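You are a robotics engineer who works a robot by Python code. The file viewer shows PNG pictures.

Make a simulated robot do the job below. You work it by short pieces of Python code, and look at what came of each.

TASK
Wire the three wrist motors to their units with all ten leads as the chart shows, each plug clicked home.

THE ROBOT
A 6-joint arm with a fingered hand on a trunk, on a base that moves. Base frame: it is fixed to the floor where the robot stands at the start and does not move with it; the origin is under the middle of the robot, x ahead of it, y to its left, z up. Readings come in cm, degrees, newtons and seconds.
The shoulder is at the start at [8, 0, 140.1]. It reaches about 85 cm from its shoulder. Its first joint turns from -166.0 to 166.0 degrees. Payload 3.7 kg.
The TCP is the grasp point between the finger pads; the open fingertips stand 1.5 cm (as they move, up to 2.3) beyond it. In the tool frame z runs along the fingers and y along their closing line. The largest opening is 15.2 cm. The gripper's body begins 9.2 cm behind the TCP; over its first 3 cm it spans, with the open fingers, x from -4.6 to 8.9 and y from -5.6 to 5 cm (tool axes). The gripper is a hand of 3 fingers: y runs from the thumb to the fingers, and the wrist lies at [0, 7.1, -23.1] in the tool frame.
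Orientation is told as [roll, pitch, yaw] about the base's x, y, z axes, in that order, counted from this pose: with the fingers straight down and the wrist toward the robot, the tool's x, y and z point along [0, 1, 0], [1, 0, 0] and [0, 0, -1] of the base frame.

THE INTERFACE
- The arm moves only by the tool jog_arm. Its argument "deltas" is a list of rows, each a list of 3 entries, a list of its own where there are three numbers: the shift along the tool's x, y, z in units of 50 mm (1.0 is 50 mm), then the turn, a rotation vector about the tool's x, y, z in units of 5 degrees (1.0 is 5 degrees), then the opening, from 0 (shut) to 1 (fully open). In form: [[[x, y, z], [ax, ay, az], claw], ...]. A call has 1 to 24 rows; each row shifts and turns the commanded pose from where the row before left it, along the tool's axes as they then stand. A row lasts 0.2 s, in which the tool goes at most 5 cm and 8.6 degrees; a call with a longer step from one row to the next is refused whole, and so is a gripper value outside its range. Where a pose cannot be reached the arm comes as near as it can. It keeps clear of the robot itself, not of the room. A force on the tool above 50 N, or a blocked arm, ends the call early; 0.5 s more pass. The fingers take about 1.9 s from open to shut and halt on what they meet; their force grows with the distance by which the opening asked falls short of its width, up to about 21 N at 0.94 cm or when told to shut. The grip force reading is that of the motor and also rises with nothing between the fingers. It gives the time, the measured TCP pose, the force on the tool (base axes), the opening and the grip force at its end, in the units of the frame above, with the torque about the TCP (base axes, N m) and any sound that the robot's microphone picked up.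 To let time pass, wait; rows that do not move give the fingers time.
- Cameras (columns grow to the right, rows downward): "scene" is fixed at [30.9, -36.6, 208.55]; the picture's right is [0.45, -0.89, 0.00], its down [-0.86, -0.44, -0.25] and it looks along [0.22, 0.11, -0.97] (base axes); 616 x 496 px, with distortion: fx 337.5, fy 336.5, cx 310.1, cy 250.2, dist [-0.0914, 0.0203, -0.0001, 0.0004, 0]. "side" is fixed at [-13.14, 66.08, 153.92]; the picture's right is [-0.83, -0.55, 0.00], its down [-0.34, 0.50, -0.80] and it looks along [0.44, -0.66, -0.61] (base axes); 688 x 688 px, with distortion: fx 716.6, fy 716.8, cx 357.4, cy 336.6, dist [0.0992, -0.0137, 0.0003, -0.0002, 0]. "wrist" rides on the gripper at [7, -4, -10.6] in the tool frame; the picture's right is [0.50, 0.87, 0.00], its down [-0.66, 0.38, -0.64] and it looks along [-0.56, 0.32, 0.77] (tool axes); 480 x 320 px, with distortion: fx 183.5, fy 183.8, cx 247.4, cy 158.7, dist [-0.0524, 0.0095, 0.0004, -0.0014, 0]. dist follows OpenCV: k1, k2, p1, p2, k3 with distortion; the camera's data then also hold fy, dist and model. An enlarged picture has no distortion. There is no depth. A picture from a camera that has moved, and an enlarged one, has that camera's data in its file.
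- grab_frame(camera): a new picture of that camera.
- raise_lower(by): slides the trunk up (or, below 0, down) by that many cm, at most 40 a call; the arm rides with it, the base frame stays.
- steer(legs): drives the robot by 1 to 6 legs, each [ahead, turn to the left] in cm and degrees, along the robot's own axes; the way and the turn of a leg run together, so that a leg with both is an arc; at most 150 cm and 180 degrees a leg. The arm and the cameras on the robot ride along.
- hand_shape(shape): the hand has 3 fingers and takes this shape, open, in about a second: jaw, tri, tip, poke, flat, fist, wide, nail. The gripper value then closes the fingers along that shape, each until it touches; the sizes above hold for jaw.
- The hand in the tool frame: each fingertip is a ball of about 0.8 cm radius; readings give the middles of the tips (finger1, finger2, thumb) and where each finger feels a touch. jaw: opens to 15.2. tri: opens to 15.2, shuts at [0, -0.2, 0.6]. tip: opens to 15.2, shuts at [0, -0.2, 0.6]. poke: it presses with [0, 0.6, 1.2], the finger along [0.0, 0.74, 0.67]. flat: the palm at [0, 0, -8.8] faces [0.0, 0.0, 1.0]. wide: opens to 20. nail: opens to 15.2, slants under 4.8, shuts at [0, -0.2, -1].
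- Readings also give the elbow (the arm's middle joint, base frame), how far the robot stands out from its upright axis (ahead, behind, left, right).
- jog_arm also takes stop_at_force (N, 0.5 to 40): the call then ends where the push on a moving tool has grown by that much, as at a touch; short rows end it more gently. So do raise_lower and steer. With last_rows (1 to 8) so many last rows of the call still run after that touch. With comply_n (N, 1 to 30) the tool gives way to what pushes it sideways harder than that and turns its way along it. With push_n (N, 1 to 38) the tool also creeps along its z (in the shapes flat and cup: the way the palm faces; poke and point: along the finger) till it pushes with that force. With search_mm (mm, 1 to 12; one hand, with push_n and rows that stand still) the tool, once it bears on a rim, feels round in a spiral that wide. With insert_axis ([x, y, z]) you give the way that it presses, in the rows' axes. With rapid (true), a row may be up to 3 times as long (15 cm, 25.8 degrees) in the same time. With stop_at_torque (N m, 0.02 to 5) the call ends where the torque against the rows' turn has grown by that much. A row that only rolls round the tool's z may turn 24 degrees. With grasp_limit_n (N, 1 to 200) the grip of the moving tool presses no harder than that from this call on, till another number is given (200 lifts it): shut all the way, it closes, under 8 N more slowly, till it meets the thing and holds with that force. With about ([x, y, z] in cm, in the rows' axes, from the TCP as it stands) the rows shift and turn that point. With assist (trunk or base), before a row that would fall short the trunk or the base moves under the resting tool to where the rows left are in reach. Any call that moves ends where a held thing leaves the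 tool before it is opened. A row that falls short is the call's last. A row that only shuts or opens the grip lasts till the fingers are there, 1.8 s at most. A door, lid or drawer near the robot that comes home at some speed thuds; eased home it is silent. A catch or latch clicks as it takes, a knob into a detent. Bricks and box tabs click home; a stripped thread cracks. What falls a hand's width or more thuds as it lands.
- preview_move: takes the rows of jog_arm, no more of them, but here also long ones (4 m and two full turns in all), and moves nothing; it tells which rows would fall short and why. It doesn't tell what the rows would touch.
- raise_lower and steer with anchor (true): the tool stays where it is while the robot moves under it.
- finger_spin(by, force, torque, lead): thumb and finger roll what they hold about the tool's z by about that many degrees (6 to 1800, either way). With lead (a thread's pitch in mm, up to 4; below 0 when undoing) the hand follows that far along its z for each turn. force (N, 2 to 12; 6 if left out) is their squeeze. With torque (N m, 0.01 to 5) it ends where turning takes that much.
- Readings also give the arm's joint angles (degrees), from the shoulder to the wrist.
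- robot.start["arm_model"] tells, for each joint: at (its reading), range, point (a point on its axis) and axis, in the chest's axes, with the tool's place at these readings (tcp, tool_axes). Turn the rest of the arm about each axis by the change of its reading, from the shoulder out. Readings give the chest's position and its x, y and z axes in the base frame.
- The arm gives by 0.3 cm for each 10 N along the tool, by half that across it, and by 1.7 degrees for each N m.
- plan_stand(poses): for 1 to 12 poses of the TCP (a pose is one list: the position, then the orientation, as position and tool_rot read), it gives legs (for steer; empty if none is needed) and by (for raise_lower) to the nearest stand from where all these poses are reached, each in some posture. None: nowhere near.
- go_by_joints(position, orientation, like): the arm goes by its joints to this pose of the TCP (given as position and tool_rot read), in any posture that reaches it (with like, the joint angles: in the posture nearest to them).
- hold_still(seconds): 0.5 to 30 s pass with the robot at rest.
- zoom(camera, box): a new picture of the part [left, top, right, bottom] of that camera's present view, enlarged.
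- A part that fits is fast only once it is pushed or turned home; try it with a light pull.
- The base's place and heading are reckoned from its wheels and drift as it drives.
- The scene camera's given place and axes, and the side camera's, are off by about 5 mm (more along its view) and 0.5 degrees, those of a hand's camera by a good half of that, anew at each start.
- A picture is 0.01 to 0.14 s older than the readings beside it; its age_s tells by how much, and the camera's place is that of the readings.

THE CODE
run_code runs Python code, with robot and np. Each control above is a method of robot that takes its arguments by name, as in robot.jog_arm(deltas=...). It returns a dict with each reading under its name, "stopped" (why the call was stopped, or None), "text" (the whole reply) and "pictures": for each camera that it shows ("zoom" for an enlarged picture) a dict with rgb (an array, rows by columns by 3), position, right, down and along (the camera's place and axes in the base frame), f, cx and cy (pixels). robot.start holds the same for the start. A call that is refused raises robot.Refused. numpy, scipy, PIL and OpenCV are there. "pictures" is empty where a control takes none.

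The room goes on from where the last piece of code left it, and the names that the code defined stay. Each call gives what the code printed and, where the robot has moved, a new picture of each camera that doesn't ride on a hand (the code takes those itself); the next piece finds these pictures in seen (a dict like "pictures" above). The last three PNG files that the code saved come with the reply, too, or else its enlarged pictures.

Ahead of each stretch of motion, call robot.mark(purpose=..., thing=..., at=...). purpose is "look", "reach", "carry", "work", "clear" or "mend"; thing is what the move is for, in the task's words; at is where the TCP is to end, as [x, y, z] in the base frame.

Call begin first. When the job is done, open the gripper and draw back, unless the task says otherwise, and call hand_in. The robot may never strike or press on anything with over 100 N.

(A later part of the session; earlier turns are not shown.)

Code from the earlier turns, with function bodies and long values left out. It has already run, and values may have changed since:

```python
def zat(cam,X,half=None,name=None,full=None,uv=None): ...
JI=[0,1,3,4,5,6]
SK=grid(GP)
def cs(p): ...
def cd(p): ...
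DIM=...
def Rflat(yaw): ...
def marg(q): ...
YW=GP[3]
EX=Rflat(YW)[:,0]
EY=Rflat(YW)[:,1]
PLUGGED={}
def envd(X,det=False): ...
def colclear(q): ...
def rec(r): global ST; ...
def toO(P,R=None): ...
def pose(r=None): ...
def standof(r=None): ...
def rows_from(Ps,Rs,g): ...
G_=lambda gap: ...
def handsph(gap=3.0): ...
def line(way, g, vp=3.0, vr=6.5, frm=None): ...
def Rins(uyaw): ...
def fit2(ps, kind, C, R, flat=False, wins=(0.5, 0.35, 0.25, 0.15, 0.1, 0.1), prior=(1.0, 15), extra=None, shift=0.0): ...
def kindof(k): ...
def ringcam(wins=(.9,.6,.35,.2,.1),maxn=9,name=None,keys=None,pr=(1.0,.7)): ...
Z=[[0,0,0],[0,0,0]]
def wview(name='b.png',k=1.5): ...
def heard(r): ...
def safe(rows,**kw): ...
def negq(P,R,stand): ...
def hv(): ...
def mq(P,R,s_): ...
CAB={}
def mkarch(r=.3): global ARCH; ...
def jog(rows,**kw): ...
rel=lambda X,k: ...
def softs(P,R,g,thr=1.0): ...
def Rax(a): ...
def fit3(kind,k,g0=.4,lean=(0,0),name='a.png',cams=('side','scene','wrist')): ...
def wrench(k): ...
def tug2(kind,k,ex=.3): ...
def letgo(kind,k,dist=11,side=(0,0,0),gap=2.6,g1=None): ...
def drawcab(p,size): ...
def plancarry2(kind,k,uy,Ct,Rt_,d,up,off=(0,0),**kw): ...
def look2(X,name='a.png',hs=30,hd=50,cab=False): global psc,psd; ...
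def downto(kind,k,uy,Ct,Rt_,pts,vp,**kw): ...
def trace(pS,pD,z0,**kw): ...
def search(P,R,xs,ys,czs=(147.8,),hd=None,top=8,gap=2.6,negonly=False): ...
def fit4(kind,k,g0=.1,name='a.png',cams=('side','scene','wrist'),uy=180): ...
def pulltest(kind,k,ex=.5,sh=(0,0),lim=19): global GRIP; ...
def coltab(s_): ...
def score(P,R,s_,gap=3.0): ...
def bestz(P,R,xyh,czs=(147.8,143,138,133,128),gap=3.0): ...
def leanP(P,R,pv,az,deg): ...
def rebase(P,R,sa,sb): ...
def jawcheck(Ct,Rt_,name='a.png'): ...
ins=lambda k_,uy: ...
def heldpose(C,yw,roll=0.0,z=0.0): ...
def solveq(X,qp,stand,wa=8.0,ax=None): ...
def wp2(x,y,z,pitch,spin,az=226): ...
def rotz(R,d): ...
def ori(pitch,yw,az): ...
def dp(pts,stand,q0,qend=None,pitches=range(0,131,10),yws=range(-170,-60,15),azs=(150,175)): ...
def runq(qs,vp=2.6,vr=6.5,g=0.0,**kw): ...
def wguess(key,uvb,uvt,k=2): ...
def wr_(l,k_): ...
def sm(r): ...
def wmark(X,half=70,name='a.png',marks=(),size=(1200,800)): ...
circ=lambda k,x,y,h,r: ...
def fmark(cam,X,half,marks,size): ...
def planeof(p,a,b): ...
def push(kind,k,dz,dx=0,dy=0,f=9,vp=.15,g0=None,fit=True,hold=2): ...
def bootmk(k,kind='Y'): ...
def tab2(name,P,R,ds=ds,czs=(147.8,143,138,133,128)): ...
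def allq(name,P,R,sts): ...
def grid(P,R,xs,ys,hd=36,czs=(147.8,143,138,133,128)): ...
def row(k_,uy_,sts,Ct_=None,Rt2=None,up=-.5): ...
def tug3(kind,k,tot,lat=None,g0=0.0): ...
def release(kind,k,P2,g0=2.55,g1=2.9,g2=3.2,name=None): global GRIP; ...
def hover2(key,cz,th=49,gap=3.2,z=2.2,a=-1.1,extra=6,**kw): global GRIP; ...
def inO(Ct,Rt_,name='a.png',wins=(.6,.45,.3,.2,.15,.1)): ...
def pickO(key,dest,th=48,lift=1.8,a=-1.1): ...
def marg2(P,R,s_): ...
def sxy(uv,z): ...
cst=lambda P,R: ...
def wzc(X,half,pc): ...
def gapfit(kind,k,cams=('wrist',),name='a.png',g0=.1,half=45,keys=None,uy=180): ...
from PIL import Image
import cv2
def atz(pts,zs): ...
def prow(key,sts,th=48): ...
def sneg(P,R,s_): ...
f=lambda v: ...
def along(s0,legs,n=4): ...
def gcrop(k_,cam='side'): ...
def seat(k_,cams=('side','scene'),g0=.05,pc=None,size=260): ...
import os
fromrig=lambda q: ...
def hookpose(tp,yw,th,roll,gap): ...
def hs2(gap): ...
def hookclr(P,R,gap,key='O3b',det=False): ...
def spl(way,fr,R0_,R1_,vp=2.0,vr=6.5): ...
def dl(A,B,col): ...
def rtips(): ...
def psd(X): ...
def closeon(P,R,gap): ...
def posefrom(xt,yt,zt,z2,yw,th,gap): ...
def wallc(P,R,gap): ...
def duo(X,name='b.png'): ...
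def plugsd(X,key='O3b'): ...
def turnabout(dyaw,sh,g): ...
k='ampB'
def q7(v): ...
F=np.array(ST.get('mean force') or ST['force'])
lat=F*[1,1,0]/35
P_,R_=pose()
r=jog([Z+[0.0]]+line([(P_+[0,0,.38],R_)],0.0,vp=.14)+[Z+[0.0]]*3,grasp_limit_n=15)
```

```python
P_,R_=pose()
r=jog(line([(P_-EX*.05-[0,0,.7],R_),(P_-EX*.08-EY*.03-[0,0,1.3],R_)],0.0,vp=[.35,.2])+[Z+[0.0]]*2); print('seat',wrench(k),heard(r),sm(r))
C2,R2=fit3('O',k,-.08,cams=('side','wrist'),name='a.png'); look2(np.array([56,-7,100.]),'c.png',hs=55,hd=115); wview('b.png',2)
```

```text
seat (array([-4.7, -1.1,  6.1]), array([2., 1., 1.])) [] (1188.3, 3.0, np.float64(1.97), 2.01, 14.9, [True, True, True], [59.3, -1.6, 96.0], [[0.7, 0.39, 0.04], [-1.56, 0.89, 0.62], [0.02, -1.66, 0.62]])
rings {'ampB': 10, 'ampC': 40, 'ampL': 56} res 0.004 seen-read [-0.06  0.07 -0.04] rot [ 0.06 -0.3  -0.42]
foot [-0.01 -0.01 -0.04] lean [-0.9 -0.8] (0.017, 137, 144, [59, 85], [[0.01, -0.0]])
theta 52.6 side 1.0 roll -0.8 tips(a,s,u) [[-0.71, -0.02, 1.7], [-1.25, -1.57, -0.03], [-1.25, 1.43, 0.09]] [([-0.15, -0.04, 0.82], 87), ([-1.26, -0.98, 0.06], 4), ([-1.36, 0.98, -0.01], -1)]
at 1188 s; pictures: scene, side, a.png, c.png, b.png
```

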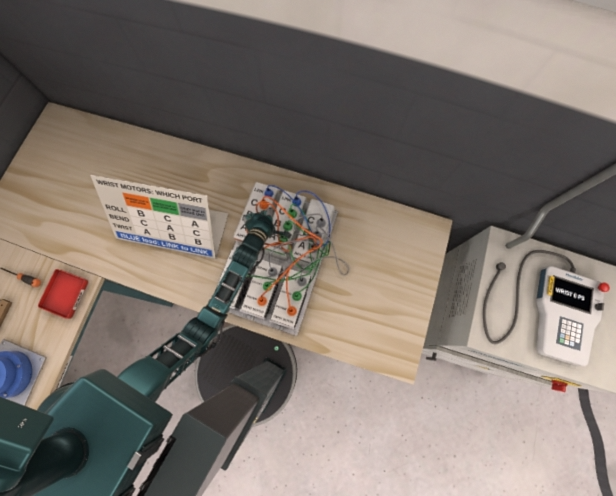

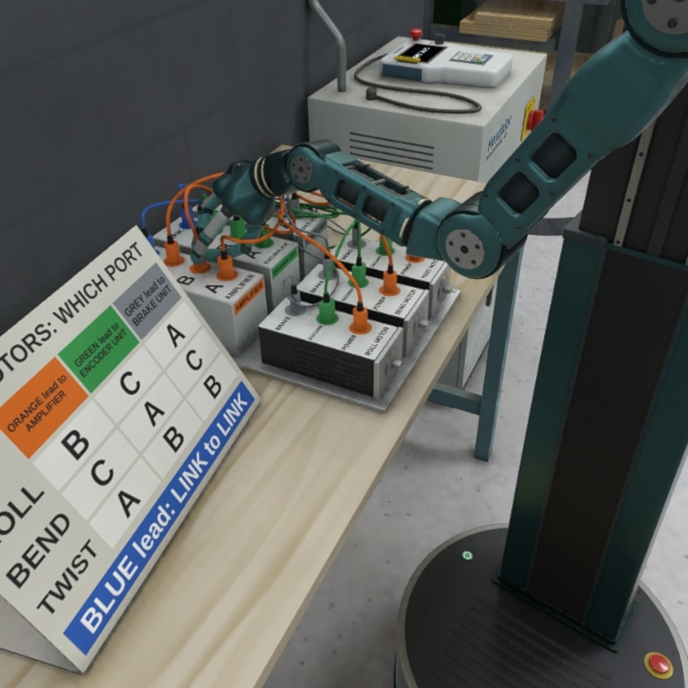

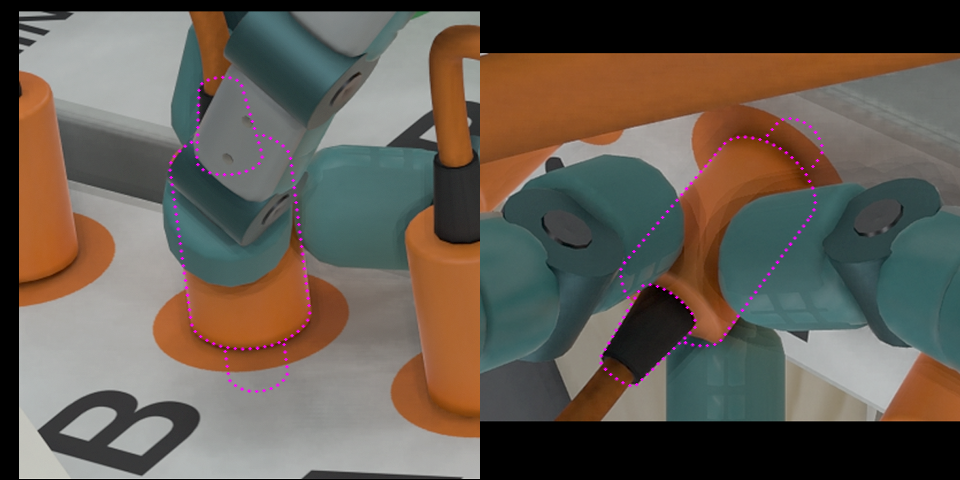

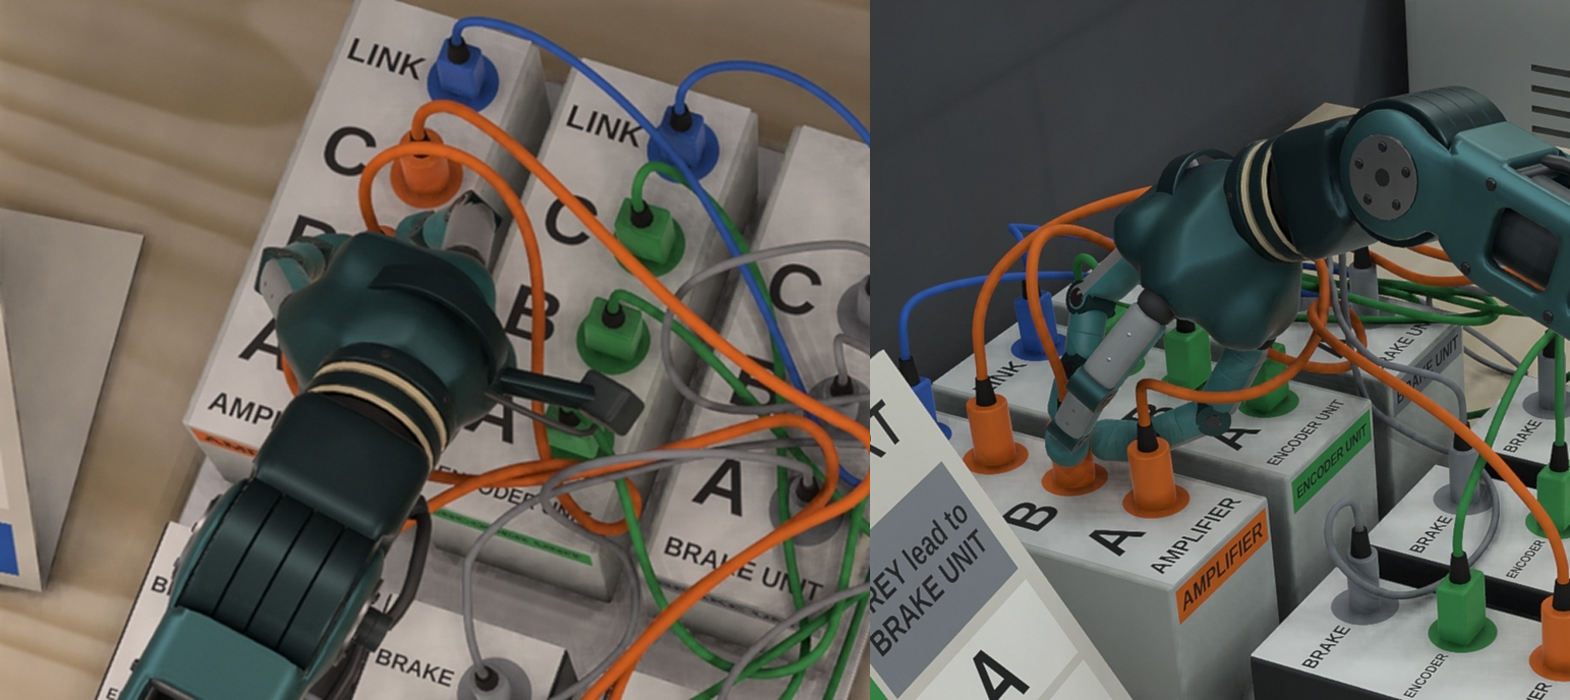

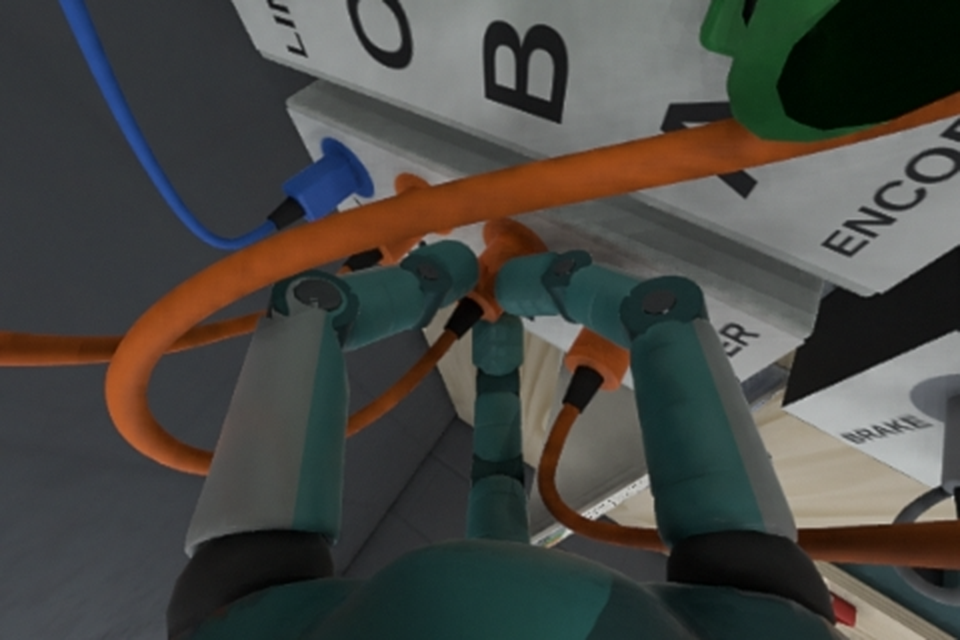

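```python
P_,R_=pose()
r=jog(line([(P_-EX*.2-EY*.05-[0,0,.15],R_),(P_-EX*.27-EY*.07-[0,0,.55],R_)],0.0,vp=[.26,.15])+[Z+[0.0]]*2,stop_at_force=9); print('seat',wrench(k),heard(r),sm(r))
C2,R2=fit3('O',k,-.08,cams=('side','wrist'),name='a.png')
arc=atz([(372,225),(365,195),(375,163),(415,148),(465,155),(505,190),(532,245),(540,320),(540,400),(548,470)],[98.5,101,103.3,104.3,104,103,101.5,99.8,98,96.5])
print(arc.round(1).tolist()); CAB['O3']=arc
CAB['O3b']=np.vstack([atz([(620,475),(560,468),(490,478),(430,505)],[98,99.5,100.5,101]),[[44,-7,101.5],[38,-6.2,100.5],[34.5,-5.6,97.5]]])
P_,R_=pose()
for nm,pts in dict(a=[(0,0,0),(-.25,-.25,1.3),(-.6,-.4,3.2),(-1.3,-.6,5.5),(-2.6,-.8,8),(-5,-.8,11),(-9,-.5,14)],b=[(0,0,0),(-.3,-.3,1.3),(-1.2,-.8,3.2),(-2.3,-1.2,5.5),(-4,-1.5,8),(-6,-1.5,11),(-9,-1,14)]).items():
    print(nm)
    for d,g in zip(pts,(2.55,2.9,3.0,3.1,3.2,3.2,3.2)): print('  ',d,softs(P_+d,R_,g,1.2),mq(P_+d,R_,standof()))
```

```text
seat (array([-2.5, -0.9, 10.8]), array([-1., 11.,  1.])) [] (1190.0, 3.09, np.float64(1.82), 2.01, 15.2, [True, True, True], [59.3, -1.7, 95.8], [[0.7, 0.39, 0.04], [-1.56, 0.89, 0.62], [0.06, -1.74, 0.51]])
rings {'ampB': 16, 'ampC': 37, 'ampL': 48} res 0.004 seen-read [-0.06 -0.05  0.09] rot [ 0.06 -0.13 -0.31]
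foot [-0.02 -0.01 -0.06] lean [-2.3 -1.6] (0.015, 141, 146, [61, 85], [[0.0, 0.01]])
theta 53.5 side 1.3 roll -0.9 tips(a,s,u) [[-0.71, 0.0, 1.73], [-1.22, -1.55, -0.01], [-1.32, 1.54, 0.18]] [([-0.08, -0.04, 0.9], 88), ([-1.33, -0.92, 0.06], 4), ([-1.37, 0.89, 0.2], 13)]
[[61.6, -1.1, 98.5], [62.0, -1.0, 101.0], [62.8, -1.4, 103.3], [63.8, -2.9, 104.3], [64.6, -4.9, 104.0], [64.3, -6.9, 103.0], [63.0, -8.7, 101.5], [60.6, -10.2, 99.8], [57.8, -11.5, 98.0], [55.5, -13.0, 96.5]]
a
   (0, 0, 0) ({'G1': (-0.5, 20), 'O1': (-0.1, 20), 'O3': (0.7, 15)}, {'units': (-0.3, 0), 'ampA': (1.0, 1)})  14/ 11/ 4
   (-0.25, -0.25, 1.3) ({'G1': (0.8, 20), 'O1': (0.5, 4), 'O3': (0.3, 15)}, {'units': (0.9, 0), 'ampA': (1.0, 0)})  14/ 12/ 5
   (-0.6, -0.4, 3.2) ({'O1': (0.7, 3), 'O3': (0.8, 14)}, {'ampA': (0.8, 0)})  15/ 12/ 6
   (-1.3, -0.6, 5.5) ({'O1': (0.8, 0), 'O3': (0.9, 13)}, {'ampA': (1.3, 0)})  16/ 14/ 7
   (-2.6, -0.8, 8) ({}, {})  17/ 15/ 8
   (-5, -0.8, 11) ({}, {})  19/ 16/10
   (-9, -0.5, 14) ({}, {})  21/ 16/12
b
   (0, 0, 0) ({'G1': (-0.5, 20), 'O1': (-0.1, 20), 'O3': (0.7, 15)}, {'units': (-0.3, 0), 'ampA': (1.0, 1)})  14/ 11/ 4
   (-0.3, -0.3, 1.3) ({'G1': (0.8, 20), 'O1': (0.4, 4), 'O3': (0.3, 15)}, {'units': (0.9, 0), 'ampA': (1.0, 0)})  14/ 12/ 5
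   (-1.2, -0.8, 3.2) ({'Y3': (1.1, 20), 'O1': (-0.0, 3)}, {'ampA': (0.6, 0)})  15/ 13/ 6
   (-2.3, -1.2, 5.5) ({'O1': (1.0, 0)}, {'ampA': (1.4, 0)})  16/ 14/ 7
   (-4, -1.5, 8) ({}, {})  17/ 15/ 8
   (-6, -1.5, 11) ({}, {})  18/ 16/10
   (-9, -1, 14) ({}, {})  20/ 16/12
at 1190 s; pictures: scene, side, a.png
```

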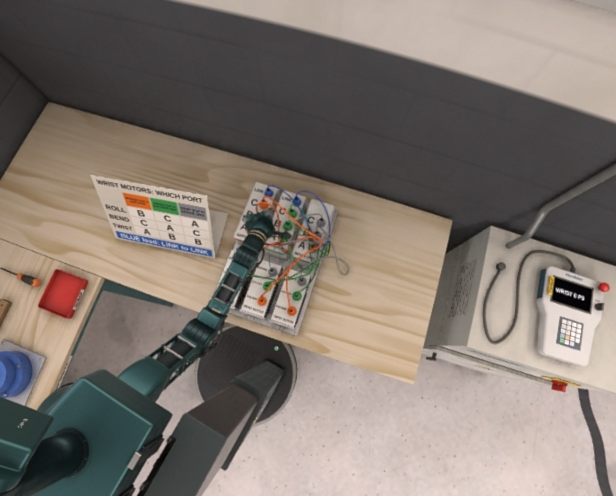

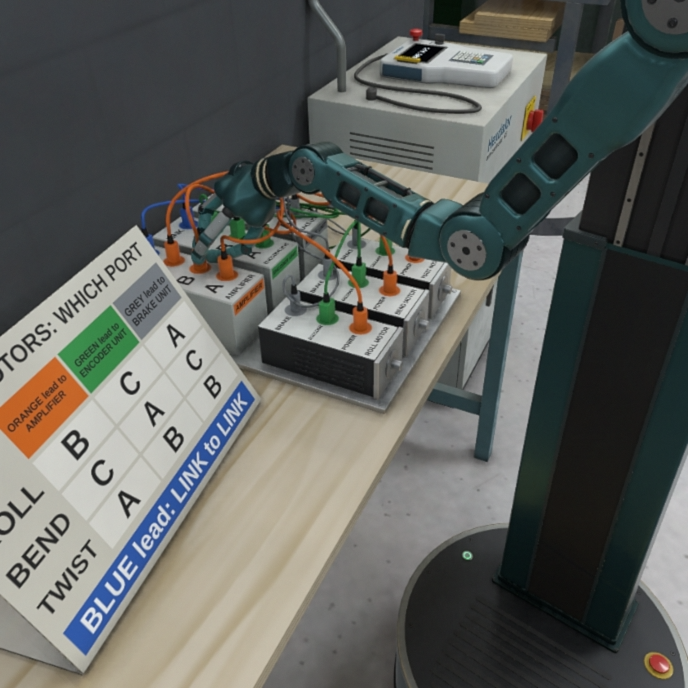

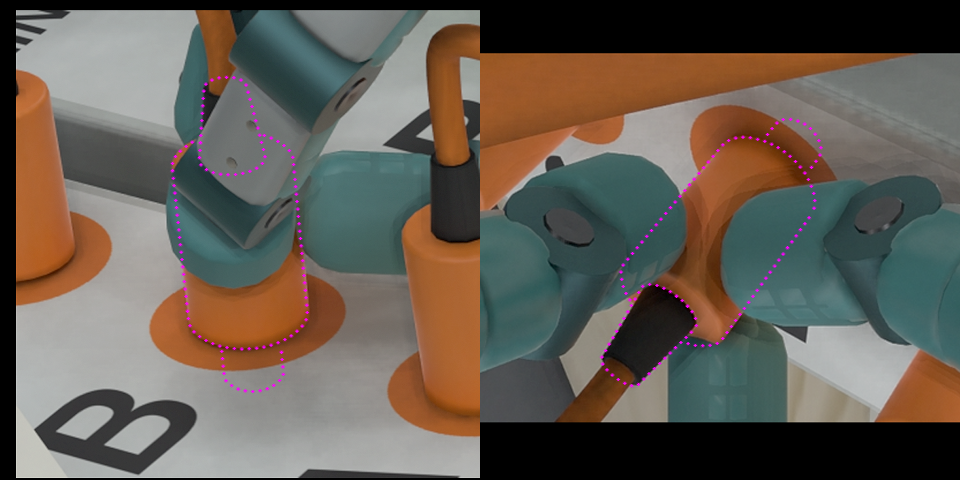

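```python
P_,R_=pose(); Pa=P_+EX*.12+[0,0,.7]; Pn=P_+[0,0,.1]
pts=[(-.25,-.25,1.3),(-.6,-.4,3.2),(-1.3,-.6,5.5),(-2.6,-.8,8),(-4.2,-.8,10.2)]
robot.mark(purpose='clear',thing='orange lead',at=toO(Pn+pts[-1]).tolist())
rows=line([(Pa,R_)],0.0,vp=.4)+[Z+[G_(2.7)]]+line([(Pn+d,R_) for d in pts],[G_(g) for g in (2.9,3.0,3.1,3.2,3.2)],vp=[.6,1.0,1.3,1.5,1.5],frm=(Pn,R_))
r=jog(rows); GRIP=G_(3.2); PLUGGED['ampB']='O'; print(r['force'],heard(r),r.get('touch'),pose()[0]-Pn)
look2(np.array([56,-7,102.]),'c.png',hs=60,hd=125); wview('b.png',2)
```

```text
[-0.4, -0.1, -0.3] [] None [-4.21 -0.73  9.59]
at 1194 s; pictures: scene, side, c.png, b.png
```

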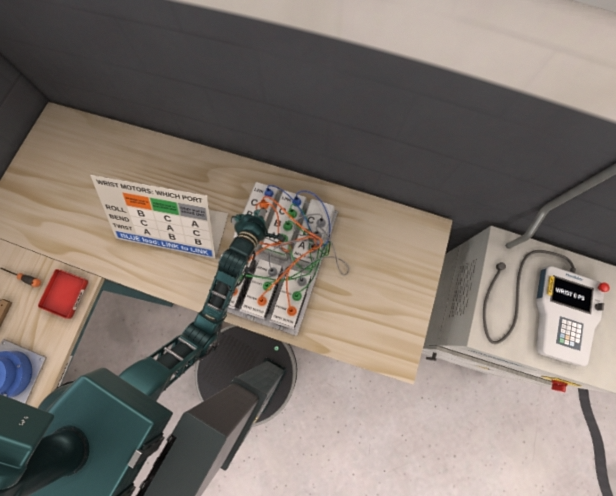

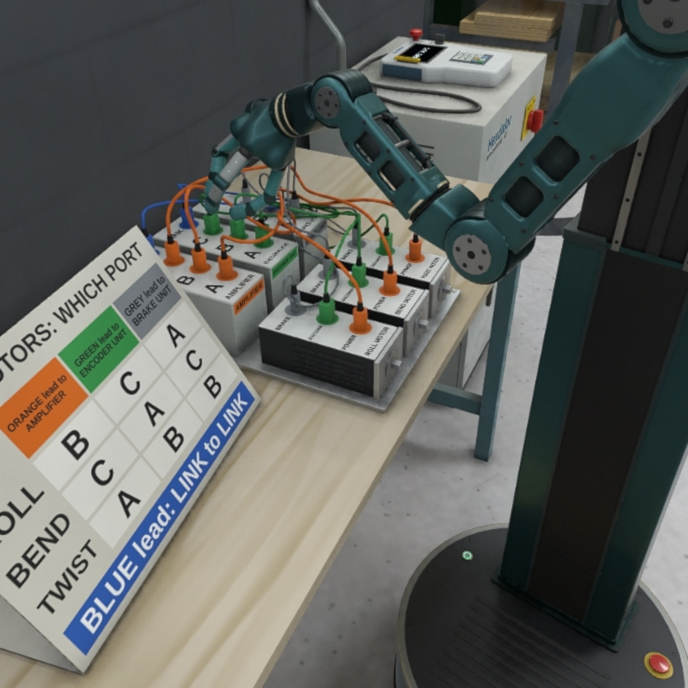

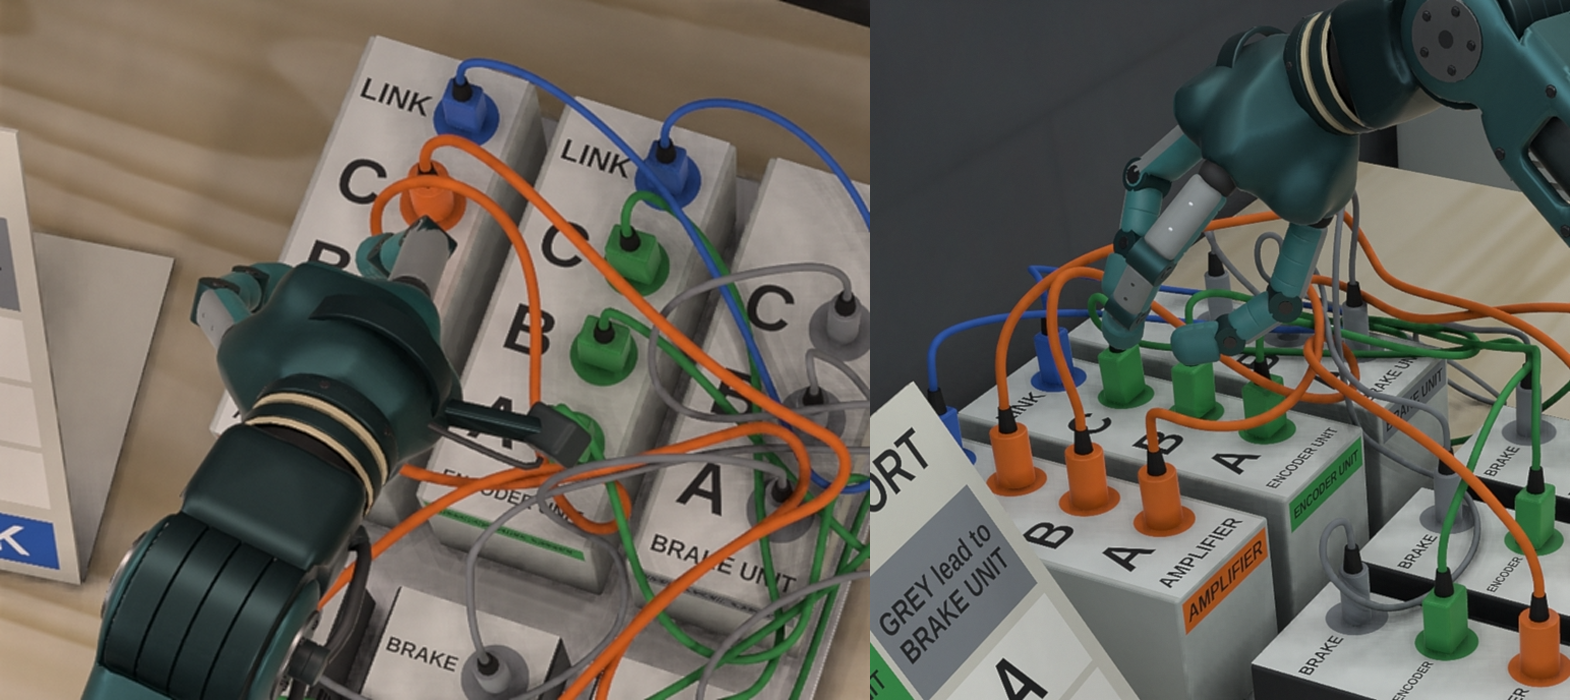

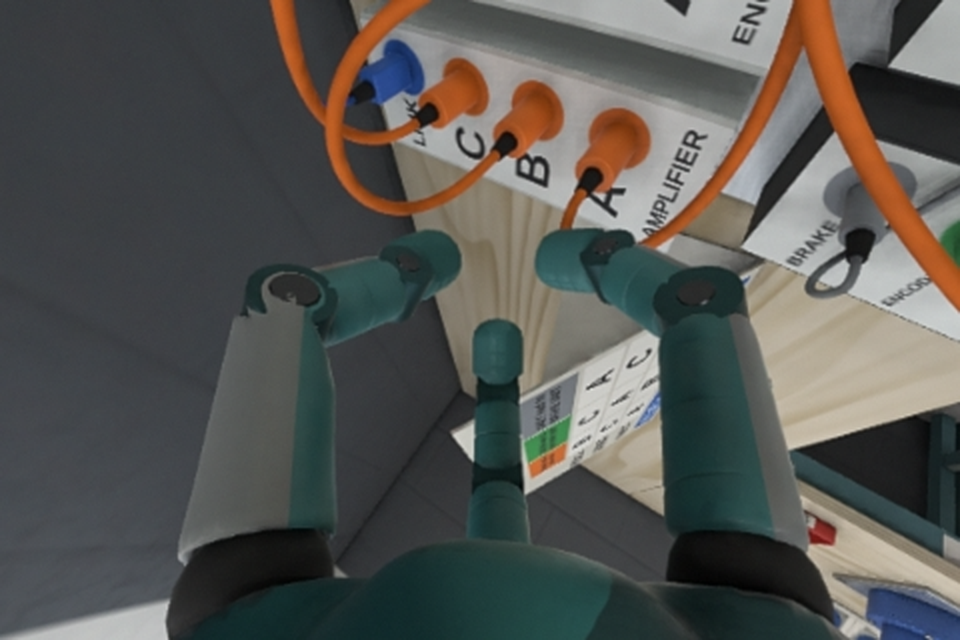

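```python
Pv,Rv,pc=ringcam(wins=(.3,.2,.1,.07))
o=[seat('ampL',('side','scene','wrist'),g0=.1,pc=pc,size=380),seat('ampC',('side','scene','wrist'),g0=-.05,pc=pc,size=380)]
o2=[seat('ampB',('side','wrist'),g0=-.05,pc=pc,size=380),seat('ampA',('side','wrist'),g0=-.05,pc=pc,size=380),seat('roll_brake',('side','wrist'),g0=0,pc=pc,size=380),seat('encA',('side','scene'),g0=.1,size=380)]
os.remove('tmp.png'); Image.fromarray(np.vstack(o)).save('a.png'); Image.fromarray(np.vstack([np.hstack(o2[:2]),np.hstack(o2[2:])])).save('b.png')
```

```text
rings {'ampA': 56, 'ampB': 56, 'roll_brake': 42, 'ampC': 56, 'ampL': 56} res 0.005 seen-read [0.   0.04 0.01] rot [-0.11 -0.12 -0.19]
ampL         foot [ 0.   -0.02  0.19] lean [ 0.2 -2.3] (0.02, 263, 296, [60, 111, 125], [[0.04, 0.04], [0.05, -0.02]])
ampC         foot [-0.01 -0.02 -0.02] lean [ 1.1 -1.9] (0.012, 343, 346, [134, 74, 138], [[0.03, 0.02], [0.0, -0.0]])
ampB         foot [-0.03 -0.02 -0.04] lean [-1.5 -0.6] (0.015, 271, 271, [135, 136], [[0.01, 0.0]])
ampA         foot [-0.01 -0.   -0.04] lean [-0.4  2.2] (0.014, 267, 269, [134, 135], [[-0.0, -0.0]])
roll_brake   foot [-0.02  0.02  0.07] lean [-1.2  2.2] (0.016, 194, 207, [107, 100], [[-0.04, 0.02]])
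encA         foot [-0.  -0.   0.1] lean [-0.   0.3] (0.011, 143, 145, [103, 42], [[0.01, 0.03]])
at 1194 s; pictures: a.png, b.png
```

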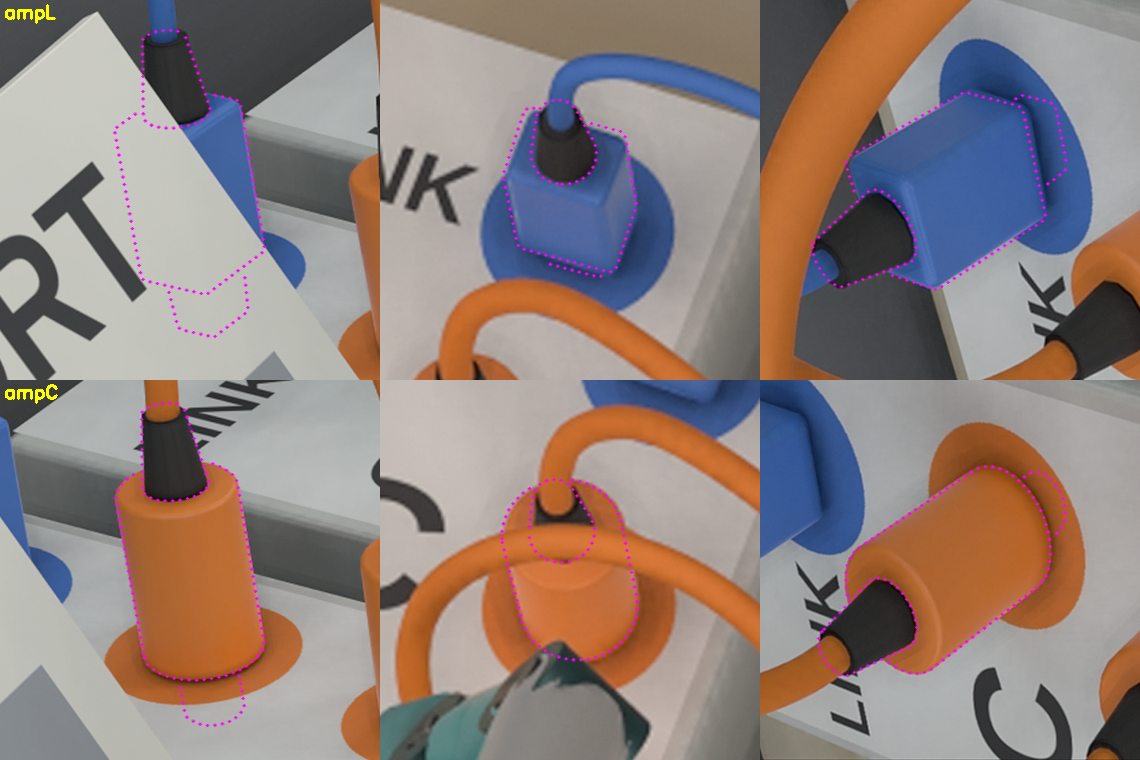

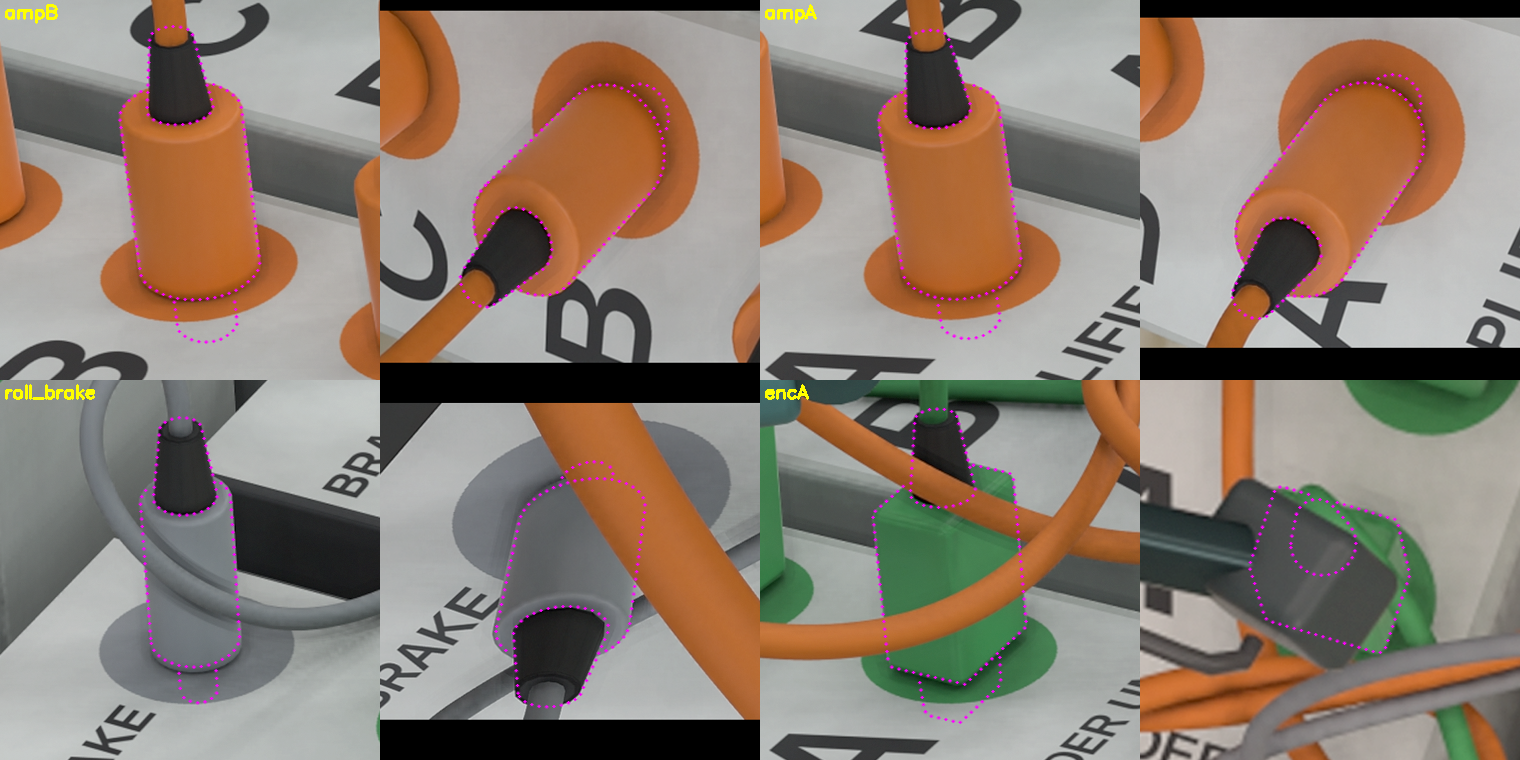

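```python
import copy; DIM0=copy.deepcopy(DIM)
def seatL(k_,ps,L):
    kind=kindof(k_); DIM[kind]['L']=L
    for nm in ('MESH','_mesh','MOD','_MC'):
        if nm in globals() and isinstance(globals()[nm],dict): print('cache',nm)
    D=DIM[kind]; C_=SK[k_]+[0,0,.05+L/2]
    def exk(C,R):
        X=C+R[:,0]*((C[2]-SK[k_][2]+.25)/-R[2,0]); return (X-SK[k_])[:2]/.02
    try: C2,R2,q=fit2(ps,kind,C_,Rins(YW+180) if not D['rd'] else Rax(np.array([0,1e-3,-1.])),wins=(.3,.2,.15,.1,.07),shift=.05,extra=exk)
    finally: DIM[kind]['L']=DIM0[kind]['L']
    return rel(C2+R2[:,0]*L/2,k_)[2],rel(C2-R2[:,0]*L/2,k_)[2],q[0],q[1],np.degrees(-R2[:,0]@Rflat(YW))[:2].round(1)
for k_,cams in (('encL','sc'),('ampL','scw'),('ampL','cw'),('encC','sc'),('roll_enc','s'),('ampB','sw'),('brkC','sc')):
    C_=SK[k_]+[0,0,1.6]; ps=[{'s':lambda:cd(zat('side',C_,half=26)),'c':lambda:cs(zat('scene',C_,half=17)),'w':lambda:wzc(C_,30,pc)}[c]() for c in cams]
    print(k_,cams,' | '.join('L%.1f foot %.2f top %.2f res %.3f n%d %s'%(L,*seatL(k_,ps,L)) for L in (3.0,3.1,3.2,3.3)))
Image.fromarray(ps[0]['rgb']).save('a.png')
```

```text
encL sc L3.0 foot 0.12 top 3.12 res 0.023 n173 [0.7 0.1] | L3.1 foot 0.09 top 3.19 res 0.018 n170 [0.4 0.1] | L3.2 foot -0.01 top 3.19 res 0.019 n172 [ 0.7 -0. ] | L3.3 foot -0.07 top 3.23 res 0.018 n176 [0.4 0.3]
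ampL scw L3.0 foot 0.19 top 3.19 res 0.022 n262 [ 0.2 -2.3] | L3.1 foot 0.11 top 3.21 res 0.023 n292 [ 0.1 -2.3] | L3.2 foot 0.02 top 3.21 res 0.018 n284 [-0.1 -2.5] | L3.3 foot -0.07 top 3.23 res 0.017 n269 [-0.2 -2.4]
ampL cw L3.0 foot 0.02 top 3.02 res 0.023 n209 [ 2.  -1.2] | L3.1 foot 0.02 top 3.12 res 0.020 n221 [ 1.1 -1.8] | L3.2 foot 0.04 top 3.24 res 0.022 n204 [-0.3 -2.6] | L3.3 foot 0.12 top 3.41 res 0.016 n186 [-2.9 -4.1]
encC sc L3.0 foot 0.12 top 3.11 res 0.017 n181 [-0.3  2.8] | L3.1 foot 0.11 top 3.21 res 0.016 n200 [-0.5  2.5] | L3.2 foot 0.08 top 3.27 res 0.016 n192 [-0.8  2.6] | L3.3 foot 0.10 top 3.40 res 0.012 n172 [-0.3  2.1]
roll_enc s L3.0 foot 0.01 top 3.00 res 0.012 n132 [ 3.  -3.8] | L3.1 foot 0.01 top 3.10 res 0.013 n135 [ 1.8 -1.9] | L3.2 foot 0.04 top 3.24 res 0.011 n136 [0.4 0.5] | L3.3 foot 0.08 top 3.38 res 0.011 n127 [-0.7  2.7]
ampB sw L3.0 foot -0.02 top 2.98 res 0.021 n232 [-1.5 -0.3] | L3.1 foot 0.15 top 3.25 res 0.016 n251 [-1.6 -0.8] | L3.2 foot 0.06 top 3.26 res 0.013 n225 [-1.6 -0.7] | L3.3 foot -0.04 top 3.26 res 0.014 n271 [-1.5 -0.6]
brkC sc L3.0 foot 0.28 top 3.28 res 0.018 n165 [ 1.4 -0.2] | L3.1 foot 0.19 top 3.28 res 0.019 n168 [ 1.4 -0.1] | L3.2 foot 0.08 top 3.28 res 0.017 n172 [ 1.3 -0.1] | L3.3 foot -0.01 top 3.29 res 0.015 n172 [1.2 0. ]
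at 1194 s; pictures: a.png
```

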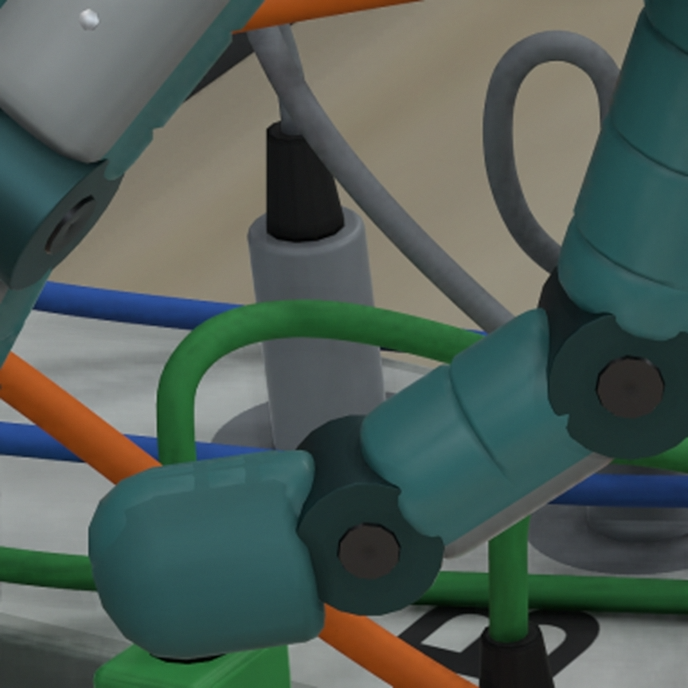

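```python
P_,R_=pose(); s_=standof(); mkarch()
for Pf in ((40,12,115),(38,16,114),(36,20,114),(34,22,115),(40,18,117)):
  for dyaw in (0,25):
    Rf=Rflat(dyaw)@R_; q=negq(np.array(Pf,float),Rf,s_)
    print(Pf,dyaw,None if q is None else (q[JI].round(),round(marg(q)),round(colclear(q),1)),softs(np.array(Pf,float),Rf,15.2,6),'chart %.1f'%(envd(Pf+handsph(15.2)[:,:3]@Rf.T,True)['chart']-handsph(15.2)[:,3]).min())
```

```text
(40, 12, 115) 0 (array([  60.,   17.,  142.,  -21.,  -94., -137.]), 5, np.float64(13.2)) ({}, {}) chart 11.3
(40, 12, 115) 25 (array([  76.,   19.,  138.,   17.,  -91., -152.]), 9, np.float64(10.1)) ({}, {}) chart 10.1
(38, 16, 114) 0 (array([  50.,   16.,  140.,  -30.,  -93., -132.]), 7, np.float64(14.6)) ({}, {}) chart 11.1
(38, 16, 114) 25 (array([  67.,   16.,  138.,    8.,  -89., -149.]), 9, np.float64(11.6)) ({}, {}) chart 10.0
(36, 20, 114) 0 (array([  41.,   17.,  137.,  -38.,  -94., -128.]), 10, np.float64(16.5)) ({}, {}) chart 11.7
(36, 20, 114) 25 (array([  57.,   16.,  139.,   -0.,  -88., -145.]), 8, np.float64(13.5)) ({}, {}) chart 10.6
(34, 22, 115) 0 (array([  35.,   19.,  138.,  -43.,  -97., -128.]), 9, np.float64(18.3)) ({}, {}) chart 13.4
(34, 22, 115) 25 (array([  52.,   18.,  140.,   -6.,  -92., -143.]), 7, np.float64(15.0)) ({}, {}) chart 12.3
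(40, 18, 117) 0 (array([  49.,   24.,  136.,  -30.,  -96., -134.]), 11, np.float64(17.5)) ({}, {}) chart 11.6
(40, 18, 117) 25 (array([  65.,   24.,  135.,    6.,  -93., -147.]), 12, np.float64(14.2)) ({}, {}) chart 10.9
at 1194 s; pictures: none, as the robot has not moved
```

```python
Pf=np.array([36,18,114.5]); Ps,Rs=spl([P_,(52.5,-1.8,109.5),(46.5,2.5,113),(41,9,114.3),Pf],[0,.15,.4,.7,1],R_,Rflat(5)@R_,vp=3.0)
gs=np.interp(np.arange(len(Ps)),[0,3,len(Ps)-1],[3.2,3.6,15.2]); okk=True
for P,R,g in zip(Ps,Rs,gs):
    q=negq(P,R,s_); H=handsph(g); e=(envd(P+H[:,:3]@R.T)-H[:,3]).min(); sf=softs(P,R,g,3)[0]; print(P.round(1),round(g,1),None if q is None else (round(marg(q)),round(colclear(q),1)),'env %.1f'%e,sf); okk&=q is not None and e>2.5
if okk:
    robot.mark(purpose='clear',thing='orange lead',at=toO(Pf).tolist())
    r=safe(rows_from(Ps,Rs,[G_(g) for g in gs[1:]])); GRIP=1.0; print(r['force'],heard(r),r.get('touch'),pose()[0],r['finger_gap'])
    p=zat('scene',np.array([53,-16,95.]),half=80); Image.fromarray(cv2.resize(p['rgb'],(1540,1240),interpolation=cv2.INTER_CUBIC)).save('a.png')
    p=zat('side',np.array([52,-12,96.]),half=155); Image.fromarray(cv2.resize(p['rgb'],(1240,1240),interpolation=cv2.INTER_CUBIC)).save('b.png')
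```

```text
[ 56.2  -2.9 105.8] 3.2 (19, np.float64(6.6)) env 5.0 {'O1': (2.9, 0)}
[ 54.9  -2.6 107.2] 3.3 (19, np.float64(6.6)) env 6.5 {}
[ 53.5  -2.2 108.6] 3.5 (20, np.float64(6.6)) env 8.2 {}
[ 51.9  -1.5 110. ] 3.6 (21, np.float64(6.7)) env 10.1 {}
[ 50.   -0.3 111.3] 4.8 (23, np.float64(7.0)) env 11.3 {}
[ 47.9   1.3 112.4] 5.9 (18, np.float64(7.6)) env 11.7 {}
[ 45.7   3.3 113.3] 7.1 (13, np.float64(8.4)) env 12.6 {}
[ 43.6   5.5 113.9] 8.2 (9, np.float64(9.3)) env 12.1 {}
[ 41.8   7.9 114.2] 9.4 (6, np.float64(10.4)) env 11.8 {}
[ 40.2  10.3 114.4] 10.6 (4, np.float64(11.5)) env 11.8 {}
[ 38.9  12.5 114.5] 11.7 (4, np.float64(12.5)) env 12.0 {}
[ 37.8  14.5 114.5] 12.9 (4, np.float64(13.4)) env 12.1 {}
[ 36.9  16.3 114.5] 14.0 (4, np.float64(14.3)) env 12.1 {}
[ 36.   18.  114.5] 15.2 (5, np.float64(15.1)) env 12.2 {}
[0.8, 0.2, 0.3] [] None [ 36.02  18.09 114.4 ] 11.66
at 1197 s; pictures: scene, side, a.png, b.png
```

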